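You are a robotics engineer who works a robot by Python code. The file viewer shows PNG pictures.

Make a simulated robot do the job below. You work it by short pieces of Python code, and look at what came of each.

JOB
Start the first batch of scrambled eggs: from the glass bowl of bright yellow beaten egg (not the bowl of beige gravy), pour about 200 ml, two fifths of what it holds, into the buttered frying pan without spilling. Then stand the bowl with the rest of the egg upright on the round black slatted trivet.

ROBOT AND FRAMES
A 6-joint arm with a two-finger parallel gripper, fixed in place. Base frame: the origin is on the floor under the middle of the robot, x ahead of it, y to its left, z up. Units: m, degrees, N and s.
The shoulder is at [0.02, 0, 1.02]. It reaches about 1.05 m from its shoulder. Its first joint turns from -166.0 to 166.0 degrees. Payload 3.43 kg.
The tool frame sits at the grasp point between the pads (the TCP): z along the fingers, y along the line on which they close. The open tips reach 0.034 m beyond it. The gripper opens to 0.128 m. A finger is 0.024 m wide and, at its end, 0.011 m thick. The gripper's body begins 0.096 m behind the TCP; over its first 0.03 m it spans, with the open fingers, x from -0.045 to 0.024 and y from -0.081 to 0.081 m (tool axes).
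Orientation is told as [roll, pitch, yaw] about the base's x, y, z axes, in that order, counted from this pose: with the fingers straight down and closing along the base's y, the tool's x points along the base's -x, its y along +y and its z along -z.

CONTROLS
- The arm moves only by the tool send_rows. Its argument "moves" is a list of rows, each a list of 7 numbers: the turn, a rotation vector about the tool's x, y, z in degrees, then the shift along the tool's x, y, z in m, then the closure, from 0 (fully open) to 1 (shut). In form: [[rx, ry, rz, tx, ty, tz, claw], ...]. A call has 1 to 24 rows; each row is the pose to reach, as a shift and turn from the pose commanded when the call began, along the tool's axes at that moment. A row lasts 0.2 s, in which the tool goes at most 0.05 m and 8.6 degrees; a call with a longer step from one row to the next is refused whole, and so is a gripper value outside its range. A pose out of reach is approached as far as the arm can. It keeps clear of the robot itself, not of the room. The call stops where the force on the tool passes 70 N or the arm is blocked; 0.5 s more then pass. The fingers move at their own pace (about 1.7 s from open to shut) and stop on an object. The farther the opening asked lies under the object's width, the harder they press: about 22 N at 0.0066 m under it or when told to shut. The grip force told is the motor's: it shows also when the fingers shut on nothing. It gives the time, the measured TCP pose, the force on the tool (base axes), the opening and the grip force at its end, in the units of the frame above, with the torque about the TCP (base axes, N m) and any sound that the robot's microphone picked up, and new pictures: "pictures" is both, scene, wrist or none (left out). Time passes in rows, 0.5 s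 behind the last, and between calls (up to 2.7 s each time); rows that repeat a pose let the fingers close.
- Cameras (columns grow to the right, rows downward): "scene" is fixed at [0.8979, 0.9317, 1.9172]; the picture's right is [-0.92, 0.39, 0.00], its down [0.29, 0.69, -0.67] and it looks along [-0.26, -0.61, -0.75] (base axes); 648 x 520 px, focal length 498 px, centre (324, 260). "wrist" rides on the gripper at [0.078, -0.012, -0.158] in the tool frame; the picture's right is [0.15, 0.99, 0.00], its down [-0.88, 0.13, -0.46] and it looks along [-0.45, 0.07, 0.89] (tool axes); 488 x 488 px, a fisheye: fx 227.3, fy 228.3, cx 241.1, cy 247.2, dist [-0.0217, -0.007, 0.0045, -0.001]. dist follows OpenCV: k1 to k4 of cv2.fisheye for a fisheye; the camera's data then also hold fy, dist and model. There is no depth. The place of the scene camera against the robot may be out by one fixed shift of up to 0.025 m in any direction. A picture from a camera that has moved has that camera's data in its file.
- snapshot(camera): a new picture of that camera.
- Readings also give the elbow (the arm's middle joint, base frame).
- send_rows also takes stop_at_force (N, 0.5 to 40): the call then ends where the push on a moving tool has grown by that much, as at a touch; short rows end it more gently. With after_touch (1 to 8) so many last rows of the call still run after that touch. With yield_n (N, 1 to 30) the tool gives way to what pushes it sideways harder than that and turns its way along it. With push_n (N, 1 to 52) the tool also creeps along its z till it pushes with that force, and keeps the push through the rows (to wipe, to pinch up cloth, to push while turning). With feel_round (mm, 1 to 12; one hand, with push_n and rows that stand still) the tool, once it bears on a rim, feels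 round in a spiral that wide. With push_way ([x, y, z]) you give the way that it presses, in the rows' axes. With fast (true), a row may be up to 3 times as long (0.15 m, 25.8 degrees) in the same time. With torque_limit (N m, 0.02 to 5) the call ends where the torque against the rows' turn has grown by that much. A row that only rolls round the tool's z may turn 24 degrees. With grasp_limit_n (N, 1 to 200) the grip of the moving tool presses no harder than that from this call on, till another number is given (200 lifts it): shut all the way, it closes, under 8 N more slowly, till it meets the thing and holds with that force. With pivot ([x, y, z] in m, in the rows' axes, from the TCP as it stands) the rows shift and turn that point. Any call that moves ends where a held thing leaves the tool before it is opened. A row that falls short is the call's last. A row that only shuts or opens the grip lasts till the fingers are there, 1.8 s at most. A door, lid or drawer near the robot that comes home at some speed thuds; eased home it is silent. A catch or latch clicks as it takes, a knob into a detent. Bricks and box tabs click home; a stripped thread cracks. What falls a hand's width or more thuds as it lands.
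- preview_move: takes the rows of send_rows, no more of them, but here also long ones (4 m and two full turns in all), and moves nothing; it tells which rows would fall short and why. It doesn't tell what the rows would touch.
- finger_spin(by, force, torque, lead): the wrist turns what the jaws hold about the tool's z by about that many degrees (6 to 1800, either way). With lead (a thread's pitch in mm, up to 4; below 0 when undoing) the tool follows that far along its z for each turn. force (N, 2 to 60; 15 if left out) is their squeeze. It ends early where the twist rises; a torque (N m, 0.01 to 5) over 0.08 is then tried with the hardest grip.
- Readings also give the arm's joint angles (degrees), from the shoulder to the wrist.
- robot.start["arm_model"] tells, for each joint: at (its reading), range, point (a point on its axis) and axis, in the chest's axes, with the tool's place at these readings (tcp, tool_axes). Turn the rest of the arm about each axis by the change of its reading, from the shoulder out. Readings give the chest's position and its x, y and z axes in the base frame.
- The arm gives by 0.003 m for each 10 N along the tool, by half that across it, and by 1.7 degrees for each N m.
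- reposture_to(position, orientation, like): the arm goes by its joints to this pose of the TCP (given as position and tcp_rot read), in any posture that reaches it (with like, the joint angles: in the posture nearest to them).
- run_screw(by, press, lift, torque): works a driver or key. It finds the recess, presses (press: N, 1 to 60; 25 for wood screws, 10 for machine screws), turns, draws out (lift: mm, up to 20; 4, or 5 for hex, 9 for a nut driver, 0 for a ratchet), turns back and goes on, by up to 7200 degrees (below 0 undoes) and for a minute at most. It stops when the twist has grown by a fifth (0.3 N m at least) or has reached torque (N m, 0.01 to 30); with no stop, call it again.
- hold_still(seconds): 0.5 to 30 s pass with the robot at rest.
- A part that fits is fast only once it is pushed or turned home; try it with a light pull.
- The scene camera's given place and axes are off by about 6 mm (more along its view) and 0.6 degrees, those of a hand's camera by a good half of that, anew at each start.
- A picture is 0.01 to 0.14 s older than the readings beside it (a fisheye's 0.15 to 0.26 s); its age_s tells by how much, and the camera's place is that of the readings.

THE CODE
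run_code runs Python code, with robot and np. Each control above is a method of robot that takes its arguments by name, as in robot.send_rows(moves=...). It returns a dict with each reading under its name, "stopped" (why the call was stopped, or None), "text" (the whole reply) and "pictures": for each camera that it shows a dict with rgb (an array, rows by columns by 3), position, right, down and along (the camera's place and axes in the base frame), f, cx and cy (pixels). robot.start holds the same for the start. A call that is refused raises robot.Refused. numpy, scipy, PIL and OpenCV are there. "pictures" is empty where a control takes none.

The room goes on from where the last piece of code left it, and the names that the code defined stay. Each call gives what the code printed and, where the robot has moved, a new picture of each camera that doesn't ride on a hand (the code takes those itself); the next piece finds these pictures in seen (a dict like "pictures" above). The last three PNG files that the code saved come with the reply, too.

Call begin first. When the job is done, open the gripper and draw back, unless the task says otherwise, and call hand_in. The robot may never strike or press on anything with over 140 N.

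Request:
begin()

```text
The code runs in /workdir/runs/start0.
time: 0.0
position: [0.3766, -0.0376, 1.2858]
tcp_rot: [-0.1, 0.0, -0.1]
contact_force: [-0.5, 0.6, 0.5]
moment: [0.05, 0.0, -0.01]
finger_gap: 0.128
grasp_force: 0.0
joint angles: [6.1, -9.6, 0.0, 88.2, 0.0, 101.3, -6.1]
elbow: [-0.003, 0.0039, 1.4147]
chest position: [-0.0002, 0.0004, 1.0187]
chest axes: [[1.0, 0.0, -0.0002], [0.0, 1.0, 0.0], [0.0002, 0.0, 1.0]]
at 0 s; pictures: scene
```

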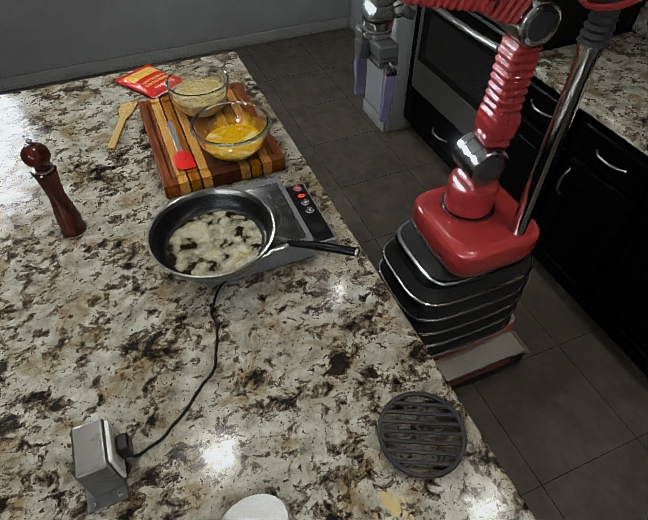

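```python
import numpy as np, cv2
from PIL import Image
s=robot.start
for k,v in s.items():
    if k!='pictures': print(k,v)
for k,p in s['pictures'].items():
    print(k,{a:b for a,b in p.items() if a!='rgb'})
r=robot.snapshot(camera='wrist')
print(r.keys())
p=r['pictures']['wrist']; print({a:b for a,b in p.items() if a!='rgb'})
Image.fromarray(p['rgb']).resize((976,976),Image.LANCZOS).save('w.png')
im=Image.fromarray(s['pictures']['scene']['rgb'])
im.crop((100,40,380,300)).resize((1120,1040),Image.LANCZOS).save('s.png')
```

```text
stopped None
text time: 0.0
position: [0.3766, -0.0376, 1.2858]
tcp_rot: [-0.1, 0.0, -0.1]
contact_force: [-0.5, 0.6, 0.5]
moment: [0.05, 0.0, -0.01]
finger_gap: 0.128
grasp_force: 0.0
joint angles: [6.1, -9.6, 0.0, 88.2, 0.0, 101.3, -6.1]
elbow: [-0.003, 0.0039, 1.4147]
chest position: [-0.0002, 0.0004, 1.0187]
chest axes: [[1.0, 0.0, -0.0002], [0.0, 1.0, 0.0], [0.0002, 0.0, 1.0]]
time 0.0
position [0.3766, -0.0376, 1.2858]
tcp_rot [-0.1, 0.0, -0.1]
contact_force [-0.5, 0.6, 0.5]
moment [0.05, 0.0, -0.01]
finger_gap 0.128
grasp_force 0.0
joint angles [6.1, -9.6, 0.0, 88.2, 0.0, 101.3, -6.1]
elbow [-0.003, 0.0039, 1.4147]
chest position [-0.0002, 0.0004, 1.0187]
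chest axes [[1.0, 0.0, -0.0002], [0.0, 1.0, 0.0], [0.0002, 0.0, 1.0]]
arm_model {'at': [6.07, -9.63, 0.0, 88.17, 0.04, 101.34, -6.08], 'range': [[-164.0, 164.0], [-84.0, 118.0], [0.0, 0.0], [2.0, 147.0], [-164.0, 164.0], [-115.0, 115.0], [-172.0, 172.0]], 'point': [[0.0199, 0.0, -0.1735], [0.0198, 0.0, 0.0015], [-0.0001, 0.0021, 0.1193], [-0.0073, 0.0029, 0.401], [0.1101, -0.0096, 0.4658], [0.3762, -0.038, 0.5201], [0.3764, -0.0379, 0.4501]], 'axis': [[0.0002, 0.0, -1.0], [0.1058, 0.9944, 0.0], [0.0, 0.0, 0.0], [0.1058, 0.9944, 0.0], [0.9745, -0.1037, 0.1988], [0.1057, 0.9944, 0.0007], [0.0022, 0.0005, -1.0]], 'slides': [False, False, False, False, False, False, False], 'tcp': [0.3768, -0.0378, 0.2691], 'tool_axes': [[-1.0, -0.0002, -0.0022], [-0.0002, 1.0, 0.0005], [0.0022, 0.0005, -1.0]]}
scene {'position': array([0.8979, 0.9317, 1.9172]), 'right': array([-0.921 ,  0.3895,  0.    ]), 'down': array([ 0.2903,  0.6865, -0.6667]), 'along': array([-0.2596, -0.614 , -0.7454]), 'f': 498.3, 'cx': 324.0, 'cy': 260.0, 'age_s': 0.025}
wrist {'position': array([ 0.3002, -0.0503,  1.4442]), 'right': array([-1.445e-01,  9.895e-01,  3.000e-04]), 'down': array([0.8801, 0.1284, 0.4571]), 'along': array([ 0.4522,  0.0663, -0.8894]), 'f': 227.3, 'cx': 241.1, 'cy': 247.2, 'fy': 228.3, 'dist': array([-0.0217, -0.007 ,  0.0045, -0.001 ]), 'model': 'fisheye', 'age_s': 0.191}
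dict_keys(['stopped', 'text', 'taken', 'pictures'])
{'position': array([ 0.3002, -0.0503,  1.4442]), 'right': array([-1.445e-01,  9.895e-01,  3.000e-04]), 'down': array([0.8801, 0.1284, 0.4571]), 'along': array([ 0.4522,  0.0663, -0.8894]), 'f': 227.3, 'cx': 241.1, 'cy': 247.2, 'fy': 228.3, 'dist': array([-0.0217, -0.007 ,  0.0045, -0.001 ]), 'model': 'fisheye', 'age_s': 0.191}
at 0 s; pictures: w.png, s.png
```

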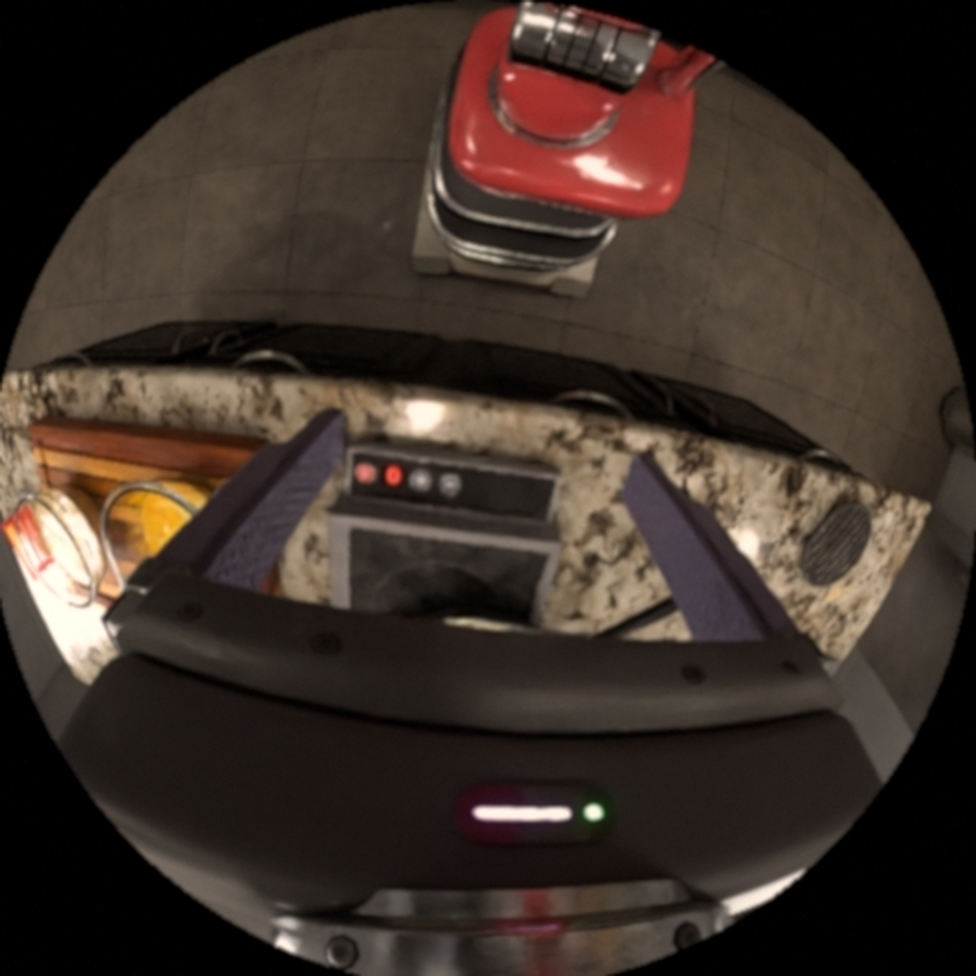

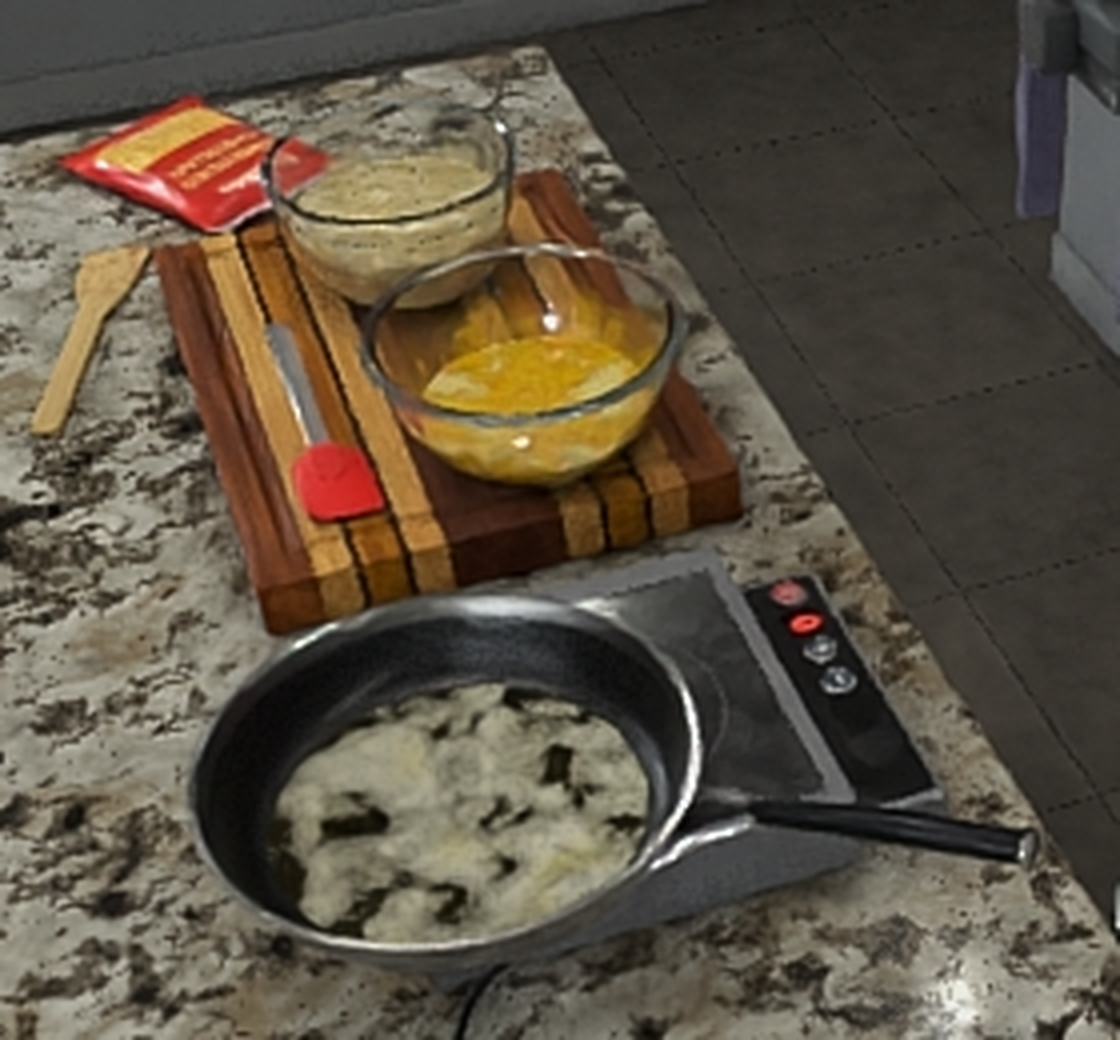

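```python
from scipy.spatial.transform import Rotation as Rot, Slerp
from scipy.optimize import least_squares
R0=np.diag([-1.,1,-1])
def rpy2R(r): return Rot.from_euler('xyz',r,degrees=True).as_matrix()@R0
def R2rpy(R): return Rot.from_matrix(R@R0.T).as_euler('xyz',degrees=True)
def camR(p):
    M=np.array([p['right'],p['down'],p['along']],float).T
    U,_,Vt=np.linalg.svd(M); return U@Vt
def ray(p,u,v):
    if p.get('model')=='fisheye':
        x=(u-p['cx'])/p['f']; y=(v-p['cy'])/p['fy']; td=np.hypot(x,y); t=td; k=p['dist']
        for _ in range(20): t=td/(1+k[0]*t**2+k[1]*t**4+k[2]*t**6+k[3]*t**8)
        d=np.array([np.sin(t)*x/td,np.sin(t)*y/td,np.cos(t)])
    else:
        d=np.array([(u-p['cx'])/p['f'],(v-p['cy'])/p['f'],1.]); d/=np.linalg.norm(d)
    return np.array(p['position'],float),camR(p)@d
def proj(p,P):
    P=np.atleast_2d(P); q=(P-np.array(p['position']))@camR(p)
    if p.get('model')=='fisheye':
        r=np.hypot(q[:,0],q[:,1]); t=np.arctan2(r,q[:,2]); k=p['dist']
        td=t*(1+k[0]*t**2+k[1]*t**4+k[2]*t**6+k[3]*t**8)
        return np.c_[p['cx']+p['f']*td*q[:,0]/r,p['cy']+p['fy']*td*q[:,1]/r]
    return np.c_[p['cx']+p['f']*q[:,0]/q[:,2],p['cy']+p['f']*q[:,1]/q[:,2]]
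def onz(p,u,v,z):
    o,d=ray(p,u,v); return o+d*(z-o[2])/d[2]
def tri(obs):
    A=np.zeros((3,3));b=np.zeros(3)
    for p,u,v in obs:
        o,d=ray(p,u,v); M=np.eye(3)-np.outer(d,d); A+=M;b+=M@o
    X=np.linalg.solve(A,b)
    return X,[np.round(proj(p,X)[0]-[u,v],1) for p,u,v in obs]
np.set_printoptions(precision=4,suppress=True)
S0=s['pictures']['scene']; W0=p
print('red btn',tri([(S0,301,195.5),(W0,196.5,237.5)]))
print('trivet',tri([(S0,422,435),(W0,418,270.5)]))
print('board corner',tri([(S0,239,82.5),(W0,15,212)]))
for z in (0.85,0.9,0.95):
    print(z,'edge',onz(S0,236,52,z),onz(S0,535,519,z),onz(W0,240,195,z))
print('egg bowl',onz(S0,231,123,1.05),'gravy',onz(S0,197,80,1.05),'pan',onz(S0,211,233,1.03))
```

```text
red btn (array([ 0.5311, -0.1192,  0.9614]), [array([-1.5, -0.9]), array([ 1.5, -1.5])])
trivet (array([0.56  , 0.6307, 0.9283]), [array([-2.3, -0. ]), array([ 0.9, -0.8])])
board corner (array([ 0.5149, -0.7932,  0.9749]), [array([-0.4, -1.1]), array([ 0.9, -0.5])])
0.85 edge [ 0.3994 -1.2831  0.85  ] [0.4104 0.8415 0.85  ] [ 0.4481 -0.0315  0.85  ]
0.9 edge [ 0.4228 -1.1793  0.9   ] [0.4333 0.8457 0.9   ] [ 0.4357 -0.0331  0.9   ]
0.95 edge [ 0.4461 -1.0755  0.95  ] [0.4561 0.85   0.95  ] [ 0.4232 -0.0347  0.95  ]
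egg bowl [ 0.6394 -0.419   1.05  ] gravy [ 0.6749 -0.7205  1.05  ] pan [0.8147 0.0066 1.03  ]
at 0 s; pictures: none, as the robot has not moved
```

```python
class St: pass
st=St(); st.p=np.array(s['position']); st.R=rpy2R(s['tcp_rot']); st.claw=0.0; st.last=s
def mkrows(poses,claws=None):
    rows=[]
    for i,(P,R) in enumerate(poses):
        rv=Rot.from_matrix(st.R.T@R).as_rotvec(degrees=True); t=st.R.T@(P-st.p)
        rows.append([*map(float,rv),*map(float,t),float(st.claw if claws is None else claws[i])])
    return rows
def show(r):
    print('t',r['time'],'pos',r['position'],'rpy',r['tcp_rot'],'F',r['contact_force'],'M',r['moment'],'gap',r['finger_gap'],'gf',r['grasp_force'],'q',r['joint angles'],'stopped',r['stopped'])
def send(poses,claws=None,quiet=False,**kw):
    for i in range(0,len(poses),24):
        ch=poses[i:i+24]; cl=None if claws is None else claws[i:i+24]
        k=dict(kw)
        if i+24<len(poses): k.pop('pictures',None)
        r=robot.send_rows(moves=mkrows(ch,cl),**k); st.last=r
        if cl is not None: st.claw=cl[-1]
        if r['stopped']:
            st.p=np.array(r['position']); st.R=rpy2R(r['tcp_rot']); print(r['text']); return r
        st.p,st.R=np.array(ch[-1][0],float),ch[-1][1]
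    if not quiet: show(r)
    return r
def path(P,R=None,v=0.03,w=6,ease=True,P0=None,Rs=None):
    P0=st.p if P0 is None else P0; Rs=st.R if Rs is None else Rs
    P=np.array(P,float); R=Rs if R is None else R
    rv=Rot.from_matrix(Rs.T@R).as_rotvec(); 
    n=max(np.linalg.norm(P-P0)/v,np.degrees(np.linalg.norm(rv))/w)
    n=int(max(1,np.ceil(n*(1.571 if ease else 1))))
    out=[]
    for i in range(1,n+1):
        a=i/n
        if ease: a=(1-np.cos(np.pi*a))/2
        out.append((P0+(P-P0)*a,Rs@Rot.from_rotvec(rv*a).as_matrix()))
    return out
def goto(P,R=None,v=0.045,w=8,ease=True,**kw): return send(path(P,R,v,w,ease),**kw)
def wr(name=None,sc=2):
    p=robot.snapshot(camera='wrist')['pictures']['wrist']
    if name: Image.fromarray(p['rgb']).resize((488*sc,488*sc),Image.LANCZOS).save(name)
    return p
def crop(p,box,name,sc=4):
    im=Image.fromarray(p['rgb']).crop(box); im.resize((im.width*sc,im.height*sc),Image.LANCZOS).save(name)
r=goto([0.70,-0.42,1.25],rpy2R([0,0,0]))
print(r['text'])
W1=wr('w.png')
```

```text
t 3.5 pos [0.5788, -0.2761, 1.2656] rpy [-0.1, 0.0, -0.1] F [0.2, 0.0, -1.0] M [-0.01, 0.01, 0.03] gap 0.128 gf 0.1 q [26.4, 38.5, 0.0, 25.5, 0.1, 115.9, -26.3] stopped None
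time: 3.5
position: [0.5788, -0.2761, 1.2656]
tcp_rot: [-0.1, 0.0, -0.1]
contact_force: [0.2, 0.0, -1.0]
moment: [-0.01, 0.01, 0.03]
finger_gap: 0.128
grasp_force: 0.1
joint angles: [26.4, 38.5, 0.0, 25.5, 0.1, 115.9, -26.3]
elbow: [0.269, -0.123, 1.3084]
out of reach, approached as far as the arm can: row 11 (row 11: joint 5 at its end (1 is at the shoulder); short by 0.02 m and 0.0 degrees)
joints allow a turn about the tool's z of: [190.0, -140.0]
chest position: [-0.0, 0.0004, 1.0187]
chest axes: [[1.0, 0.0, -0.0004], [0.0, 1.0, 0.0], [0.0004, 0.0, 1.0]]
at 4 s; pictures: scene, w.png
```

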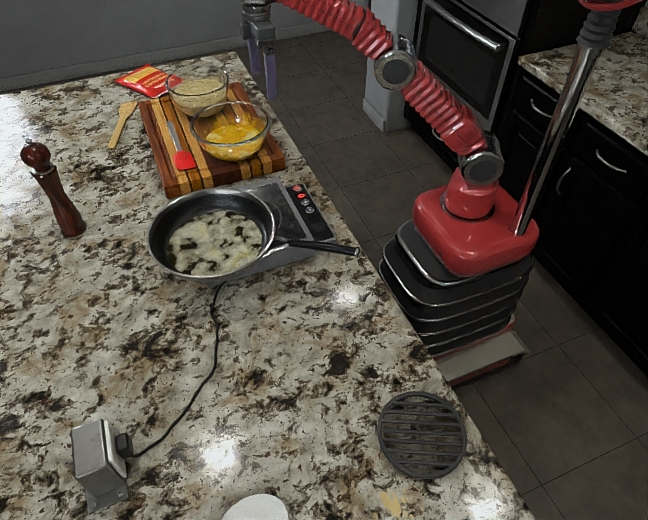

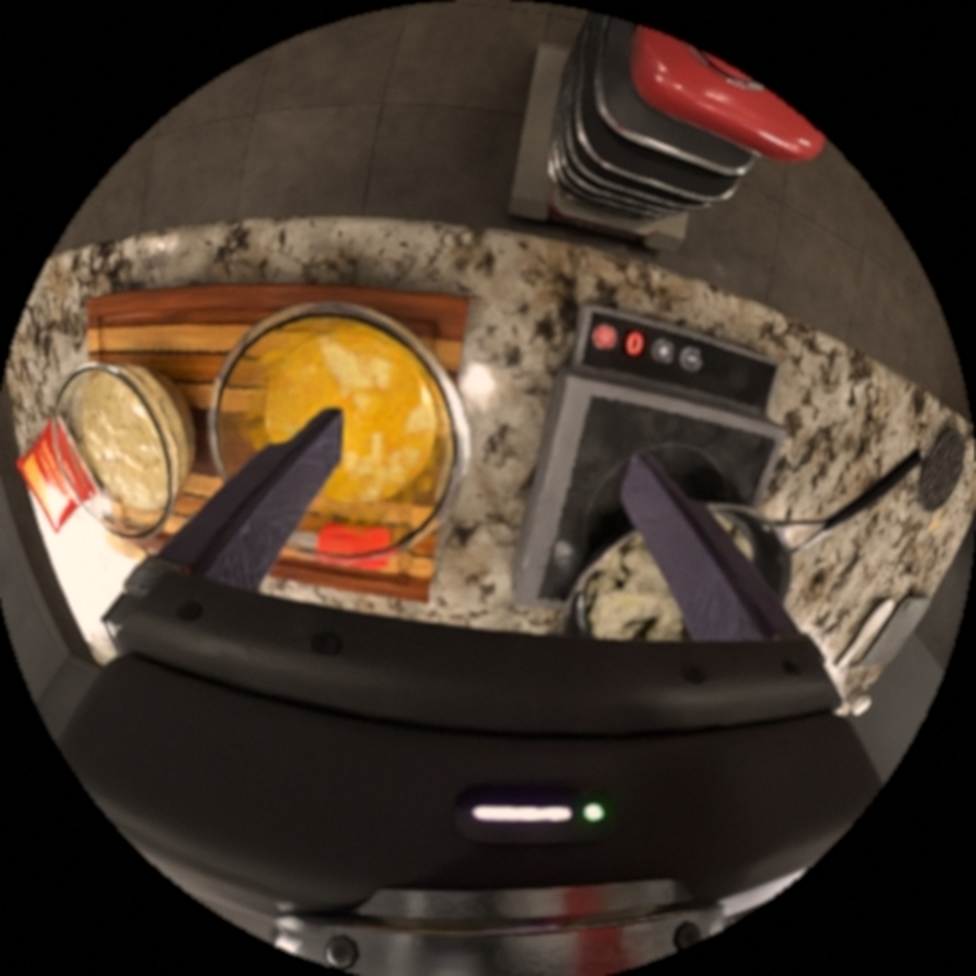

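```python
def sync(r=None):
    r=r or st.last; st.p=np.array(r['position']); st.R=rpy2R(r['tcp_rot'])
sync()
am=s['arm_model']; CH=np.array([0,0.0004,1.0187])
AX=np.array(am['axis']);PT=np.array(am['point']);Q0=np.array(am['at']);RG=np.array(am['range'])
TR=np.array(am['tool_axes']).T
def fk(q,pts=False):
    R=np.eye(3);t=np.zeros(3);J=[]
    for i in range(7):
        J.append(R@PT[i]+t+CH)
        if i==2: continue
        a=AX[i]/np.linalg.norm(AX[i]); Ri=Rot.from_rotvec(a*np.radians(q[i]-Q0[i])).as_matrix()
        t=t+R@(PT[i]-Ri@PT[i]); R=R@Ri
    P=R@np.array(am['tcp'])+t+CH
    return (P,R@TR,np.array(J)) if pts else (P,R@TR)
print(fk(st.last['joint angles'])[0],R2rpy(fk(st.last['joint angles'])[1]))
IDX=[0,1,3,4,5,6]
def ik(P,R,q0=None,lim=True):
    q0=np.array(st.last['joint angles'] if q0 is None else q0,float)
    def f(x):
        q=np.zeros(7);q[IDX]=x; p_,R_=fk(q)
        return np.r_[(p_-P)*1000,Rot.from_matrix(R_@R.T).as_rotvec()*300]
    lo,hi=RG[IDX,0],RG[IDX,1]
    if lim: o=least_squares(f,np.clip(q0[IDX],lo+.1,hi-.1),bounds=(lo,hi),max_nfev=60)
    else: o=least_squares(f,q0[IDX],max_nfev=60)
    q=np.zeros(7);q[IDX]=o.x
    return q,np.linalg.norm(o.fun)
print(fk(Q0,True)[2])
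for P in ([0.64,-0.42,1.05],[0.64,-0.42,1.15],[0.56,-0.37,1.05],[0.56,-0.37,1.2],[0.56,0.55,1.02],[0.5,0.55,1.02],[0.8,0,1.15]):
    for pit in (0,-15,-30):
        yaw=np.degrees(np.arctan2(P[1],P[0]))
        q,e=ik(np.array(P),rpy2R([0,pit,yaw])); print(P,pit,q.round(0),round(e,1))
crop(W1,(0,120,260,320),'w.png',4)
```

```text
[ 0.5782 -0.2764  1.2682] [ 0.042  -0.1337 -0.0624]
[[ 0.0199  0.0004  0.8452]
 [ 0.0198  0.0004  1.0202]
 [-0.0001  0.0025  1.138 ]
 [-0.0073  0.0033  1.4197]
 [ 0.1101 -0.0092  1.4845]
 [ 0.3762 -0.0376  1.5388]
 [ 0.3764 -0.0375  1.4688]]
[0.64, -0.42, 1.05] 0 [34. 58.  0. 23. -0. 99. -1.] 0.0
[0.64, -0.42, 1.05] -15 [34. 39.  0. 59.  0. 67. -1.] 0.0
[0.64, -0.42, 1.05] -30 [34. 29.  0. 78.  1. 43. -1.] 0.0
[0.64, -0.42, 1.15] 0 [ 34.  57.   0.  11.  -0. 108.  -1.] 29.0
[0.64, -0.42, 1.15] -15 [34. 41.  0. 40.  0. 84. -1.] 0.0
[0.64, -0.42, 1.15] -30 [34. 28.  0. 66.  1. 56. -1.] 0.0
[0.56, -0.37, 1.05] 0 [34. 33.  0. 67. -0. 80. -1.] 0.0
[0.56, -0.37, 1.05] -15 [35. 23.  0. 84.  0. 58. -1.] 0.0
[0.56, -0.37, 1.05] -30 [35. 16.  0. 98.  1. 36. -2.] 0.0
[0.56, -0.37, 1.2] 0 [ 34.  38.   0.  37.  -0. 105.  -1.] 0.0
[0.56, -0.37, 1.2] -15 [35. 23.  0. 62.  0. 79. -1.] 0.0
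[0.56, -0.37, 1.2] -30 [35. 13.  0. 81.  1. 57. -1.] 0.0
[0.56, 0.55, 1.02] 0 [-45.  66.   0.  11.   0. 102.   1.] 4.9
[0.56, 0.55, 1.02] -15 [-46.  43.   0.  55.  -0.  66.   1.] 0.0
[0.56, 0.55, 1.02] -30 [-46.  33.   0.  76.  -1.  41.   2.] 0.0
[0.5, 0.55, 1.02] 0 [-49.  49.   0.  44.   0.  87.   1.] 0.0
[0.5, 0.55, 1.02] -15 [-49.  36.   0.  68.  -0.  61.   1.] 0.0
[0.5, 0.55, 1.02] -30 [-49.  27.   0.  85.  -1.  37.   2.] 0.0
[0.8, 0, 1.15] 0 [  0.  58.   0.  11.  -0. 105.  -0.] 50.8
[0.8, 0, 1.15] -15 [ 0. 57.  0. 11.  0. 97. -0.] 1.7
[0.8, 0, 1.15] -30 [ 0. 33.  0. 57.  0. 59. -0.] 0.0
at 4 s; pictures: w.png
```

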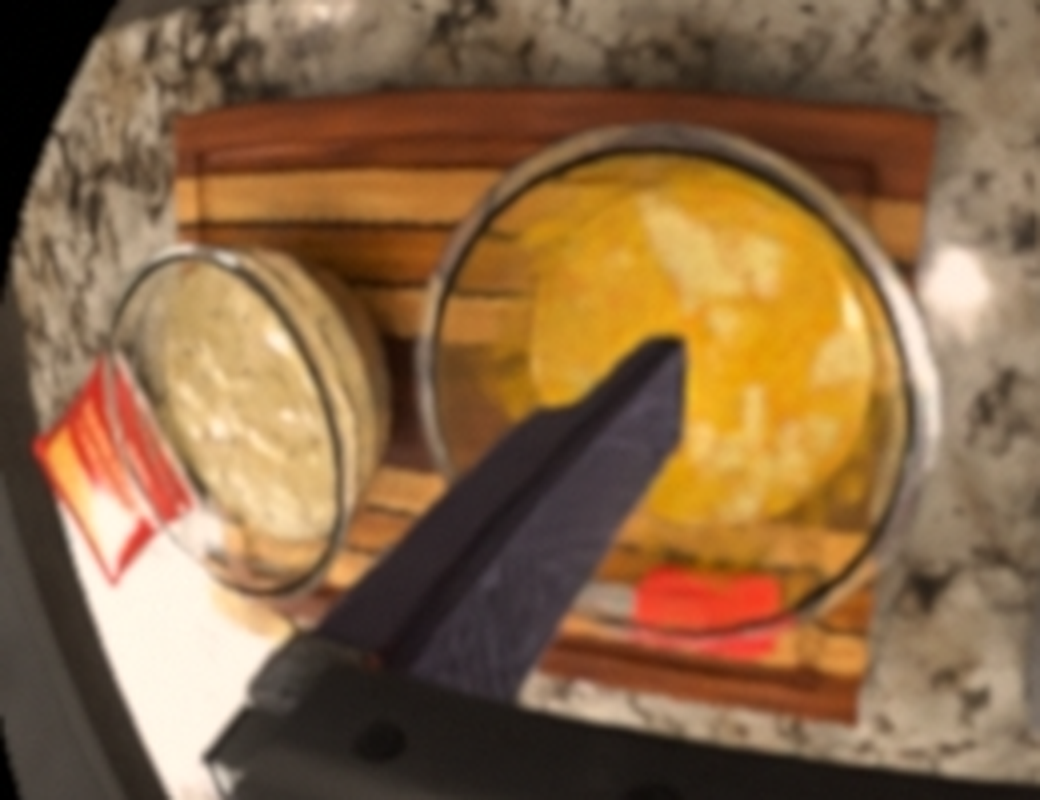

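```python
def ok(r):
    if 'out of reach' in r['text'] or 'short' in r['text']:
        print(r['text']); sync(r); return False
    return True
r=goto([0.62,-0.40,1.22],rpy2R([0,-20,-33])); ok(r)
robot.hold_still(seconds=0.5)
W2=wr('w2.png')
r=goto([0.50,-0.32,1.16],rpy2R([0,-55,-33])); ok(r)
robot.hold_still(seconds=0.5)
W3=wr('w3.png')
```

```text
t 5.5 pos [0.6256, -0.4029, 1.2176] rpy [0.2, -20.1, -33.0] F [0.2, 0.6, 0.6] M [0.0, 0.0, -0.01] gap 0.128 gf 0.1 q [33.8, 34.2, 0.0, 43.0, 0.5, 82.7, -0.8] stopped None
t 8.0 pos [0.5039, -0.3228, 1.1547] rpy [0.3, -55.3, -32.9] F [-0.6, 1.0, -0.3] M [-0.02, -0.05, 0.03] gap 0.128 gf 0.1 q [34.2, -7.4, 0.0, 120.3, 6.1, 11.8, -6.7] stopped None
at 9 s; pictures: scene, w2.png, w3.png
```

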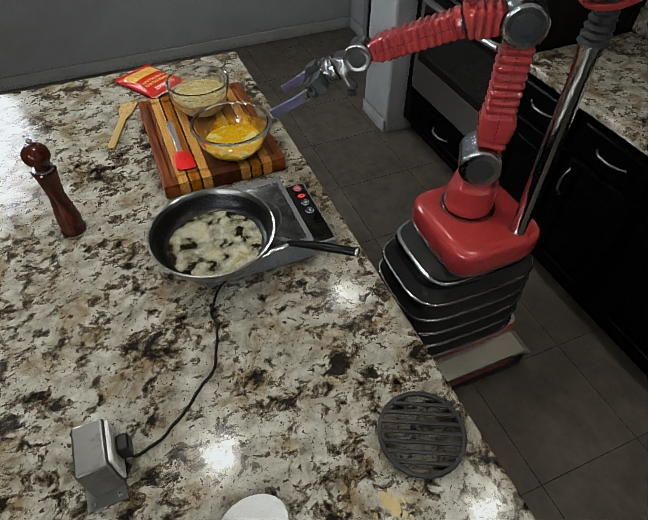

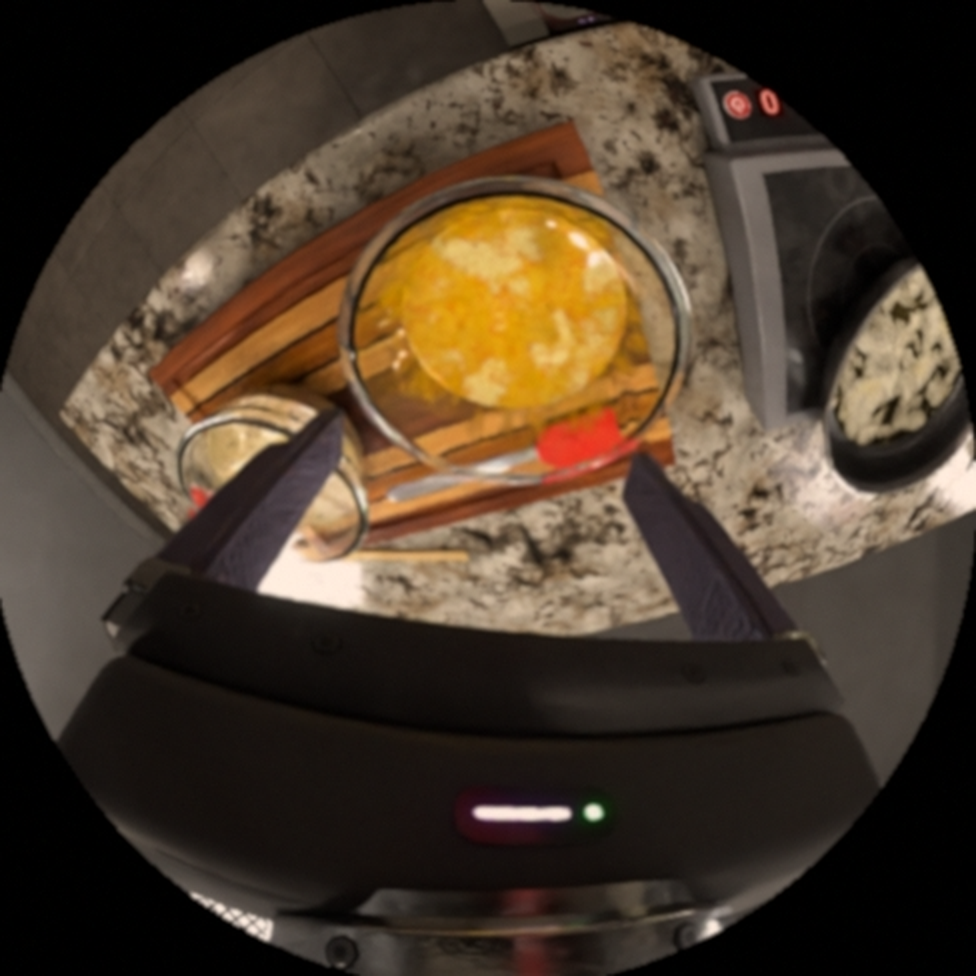

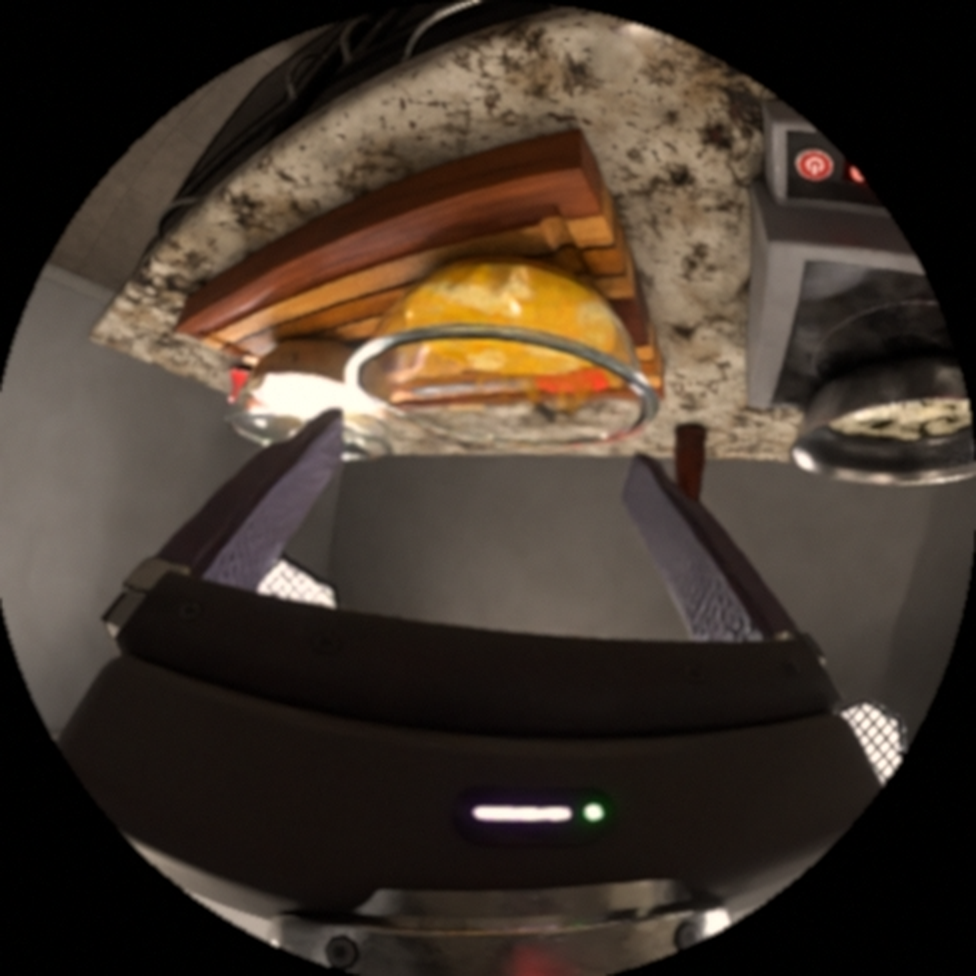

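```python
sync()
def px(pts,sc,off=(0,0)): return (np.array(pts,float)+0.5)/sc-0.5+np.array(off)
def circ(c,r,n=360,R=np.eye(3)):
    a=np.linspace(0,2*np.pi,n); return np.array(c)+(np.c_[np.cos(a),np.sin(a),0*a]*r)@R.T
def fitcirc(obs,x0):
    def f(x):
        out=[]
        for p,pts in obs:
            uv=proj(p,circ(x[:3],x[3],2000))
            c=uv.mean(0)
            for q in pts:
                d=np.linalg.norm(uv-q,axis=1); i=d.argmin()
                t=uv[(i+1)%1999]-uv[i-1]; t/=np.linalg.norm(t)+1e-9
                out.append(t[0]*(q-uv[i])[1]-t[1]*(q-uv[i])[0])
        return np.array(out)
    o=least_squares(f,x0,diff_step=1e-3,x_scale=0.01); return o.x,o.fun.round(1)
rimobs=[(W2,px([(347,340),(400,226),(500,185),(600,205),(684,325),(660,410),(530,479),(420,460)],2)),
(W3,px([(351,380),(400,338),(480,330),(570,347),(651,405),(620,435),(540,445)],2)),
(W1,px([(428,370),(480,210),(660,135),(830,200),(925,400),(880,540),(700,635)],4,(0,120)))]
rim,res=fitcirc(rimobs,[0.64,-0.42,1.06,0.11]); print(rim,res)
rimS=[(S0,px([(367,340),(530,247),(682,325),(520,418),(420,408),(640,385),(420,275),(620,262)],4,(100,40)))]
print(fitcirc(rimobs+rimS,rim))
liqobs=[(W2,px([(403,300),(430,370),(520,408),(600,372),(626,305),(590,240),(510,208),(440,232)],2)),
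(W1,px([(530,350),(560,250),(680,185),(800,230),(870,380),(830,485),(730,523)],4,(0,120)))]
liq,res=fitcirc(liqobs,[0.64,-0.42,1.0,0.08]); print(liq,res)
def overlay(p,curves,name,box=None,sc=3,pts=None):
    box=box or (0,0,p['rgb'].shape[1],p['rgb'].shape[0])
    im=Image.fromarray(p['rgb']).crop(box); im=np.array(im.resize((im.width*sc,im.height*sc),Image.LANCZOS))
    cols=[(0,255,0),(0,200,255),(255,0,255),(255,0,0),(255,255,255),(0,0,255)]
    for i,C in enumerate(curves):
        uv=(proj(p,C)-box[:2]+0.5)*sc-0.5
        for q in uv:
            if np.isfinite(q).all() and abs(q).max()<1e4: cv2.circle(im,(int(round(q[0])),int(round(q[1]))),1,cols[i%6],-1)
    Image.fromarray(im).save(name)
cv=[circ(rim[:3],rim[3],90),circ(liq[:3],liq[3],60)]
overlay(W2,cv,'a.png',(150,60,370,270),5);overlay(W3,cv,'b.png',(150,90,370,250),5);overlay(S0,cv,'c.png',(170,80,290,180),8)
```

```text
[ 0.6577 -0.4029  1.0616  0.1211] [-2.  -1.6  0.1  1.1  1.6  0.9 -0.2  1.7 -0.9 -0.1  0.7  0.   0.6 -0.1
  0.2  1.2  2.3  0.6  0.2 -1.6 -2.9 -0.9]
(array([ 0.6547, -0.4016,  1.0638,  0.1195]), array([-1.8, -2.5, -1. ,  0.1,  1.6,  1.6,  0.8,  2.7, -1.2,  0.7,  1.6,
        1. ,  1.2, -0.4, -0.2,  1.7,  2.2, -0.1, -0.6, -1.7, -2.3,  0.3,
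       -3.9,  0.8,  3.7, -1.8, -2.3,  1.3, -0.7,  1.4]))
[ 0.647  -0.3975  1.0227  0.0855] [-0.8 -2.1 -0.4 -0.5  0.5 -0.8  0.9  0.6  1.8  1.3  0.2 -1.7 -0.6  1.8
  0.3]
at 9 s; pictures: a.png, b.png, c.png
```

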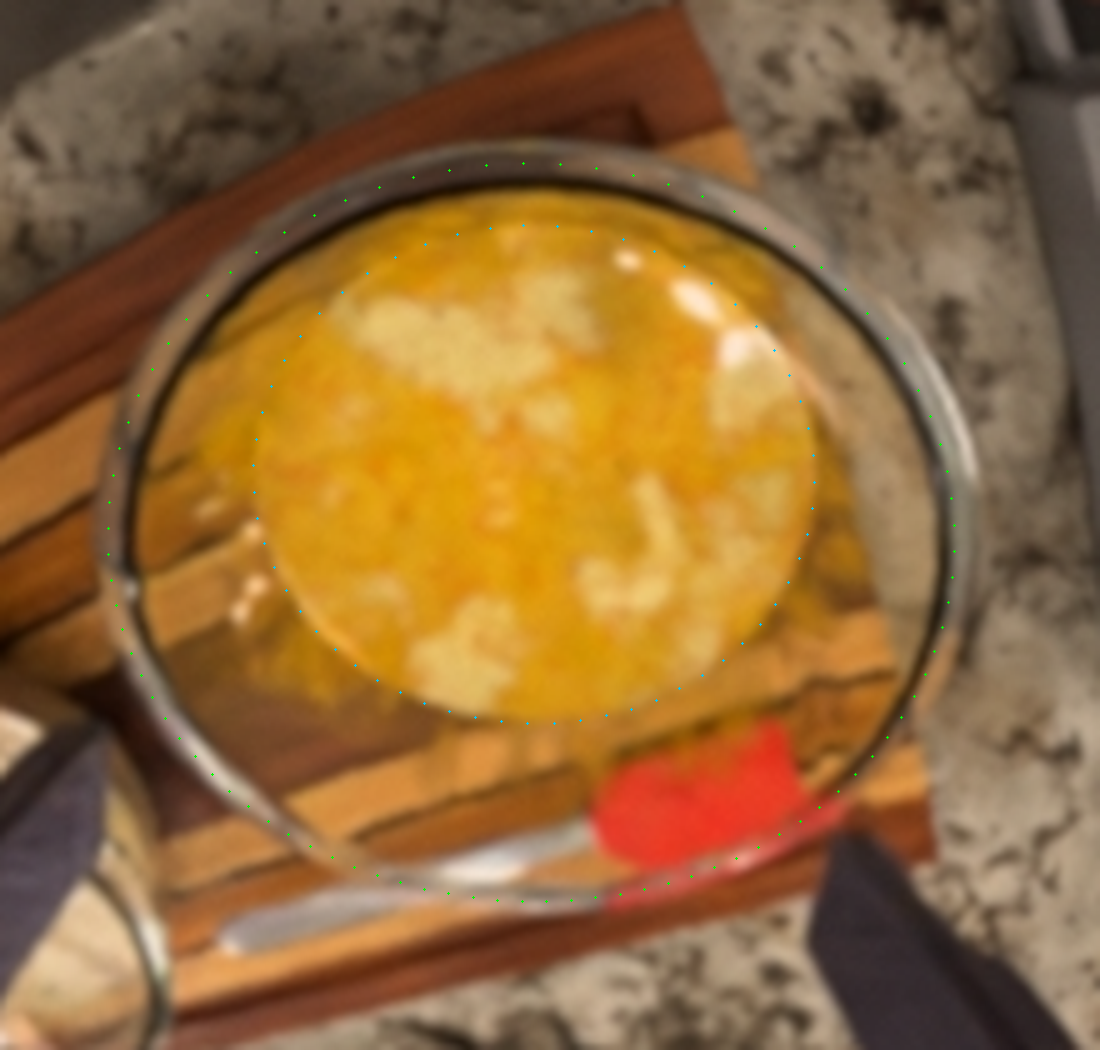

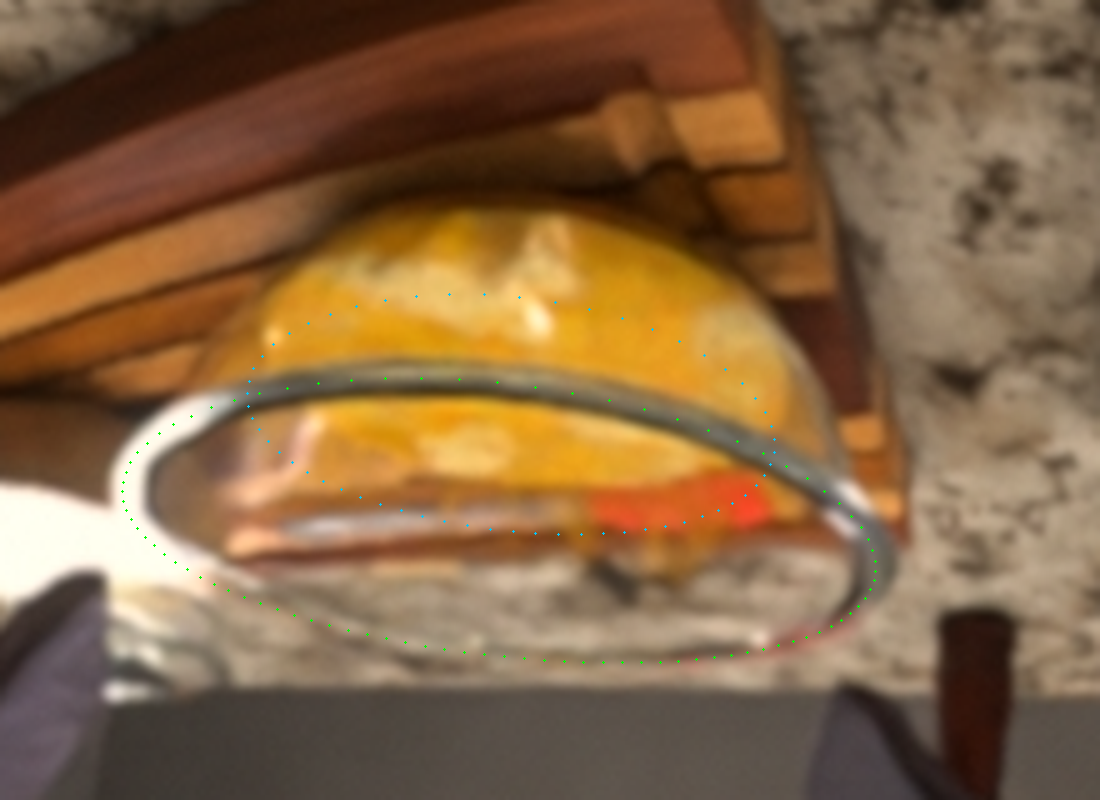

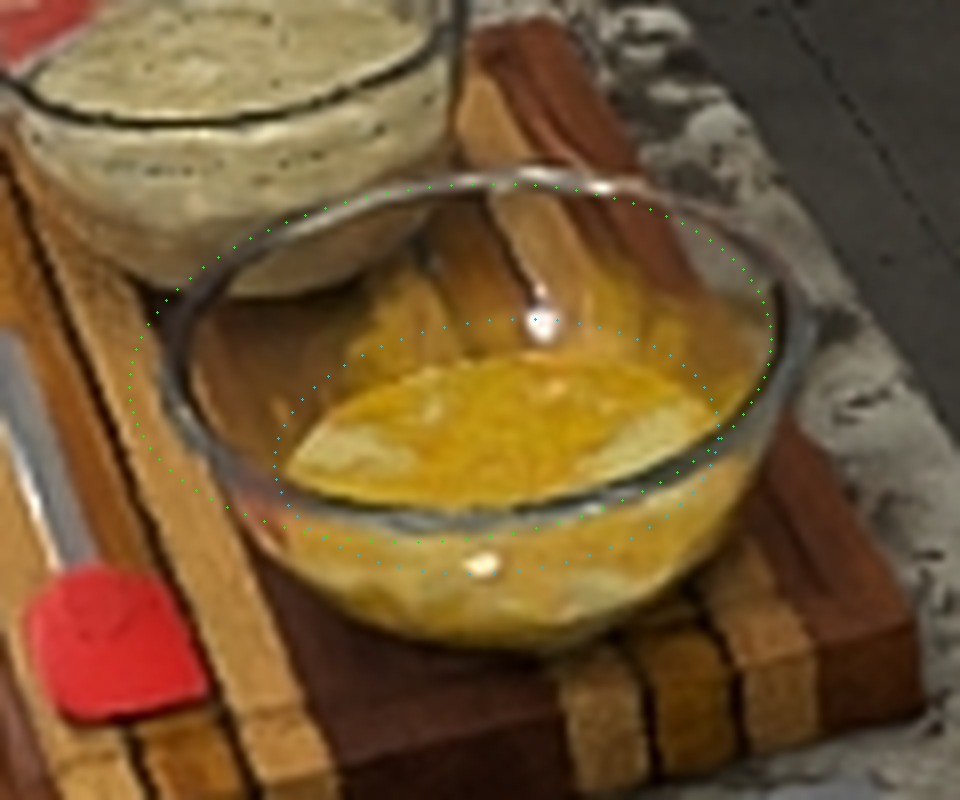

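```python
r=goto([0.55,-0.22,1.24],rpy2R([0,-35,-20])); ok(r)
W4=wr()
r=goto([0.62,0.0,1.22],rpy2R([0,-40,0])); ok(r)
robot.hold_still(seconds=0.5)
W5=wr('w5.png')
r=goto([0.78,0.0,1.22],rpy2R([0,-25,0])); ok(r)
robot.hold_still(seconds=0.5)
W6=wr('w6.png')
r=goto([0.62,0.3,1.22],rpy2R([0,-25,25])); ok(r)
robot.hold_still(seconds=0.5)
W7=wr()
r=goto([0.54,0.56,1.12],rpy2R([0,-22,46])); ok(r)
robot.hold_still(seconds=0.5)
W8=wr('w8.png')
```

```text
t 10.0 pos [0.551, -0.2194, 1.244] rpy [-0.1, -34.9, -20.3] F [0.0, -0.7, 0.3] M [0.01, -0.02, -0.02] gap 0.128 gf 0.2 q [23.2, -1.9, 0.0, 93.1, 2.1, 53.9, -3.5] stopped None
t 12.1 pos [0.6184, 0.0, 1.224] rpy [0.0, -39.8, -0.4] F [0.9, 0.7, -0.1] M [-0.01, 0.03, -0.01] gap 0.128 gf 0.1 q [-0.4, -0.8, 0.0, 96.6, -0.7, 44.3, 1.1] stopped None
t 14.3 pos [0.7818, 0.0013, 1.2229] rpy [0.0, -24.8, -0.2] F [-0.1, -0.4, -0.3] M [-0.02, 0.01, 0.01] gap 0.128 gf 0.0 q [-0.1, 38.6, 0.0, 35.9, -0.1, 80.5, 0.4] stopped None
t 17.6 pos [0.6222, 0.2988, 1.2248] rpy [-0.2, -25.0, 24.8] F [0.2, 0.5, 0.4] M [0.02, 0.0, -0.01] gap 0.128 gf 0.0 q [-26.8, 19.2, 0.0, 66.3, -1.1, 69.5, 2.2] stopped None
t 20.7 pos [0.5422, 0.562, 1.1275] rpy [0.1, -21.8, 46.0] F [0.3, 0.4, 0.8] M [0.0, 0.03, 0.0] gap 0.128 gf 0.0 q [-47.3, 37.0, 0.0, 52.0, -0.6, 69.2, 1.5] stopped None
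at 21 s; pictures: scene, w5.png, w6.png, w8.png
```

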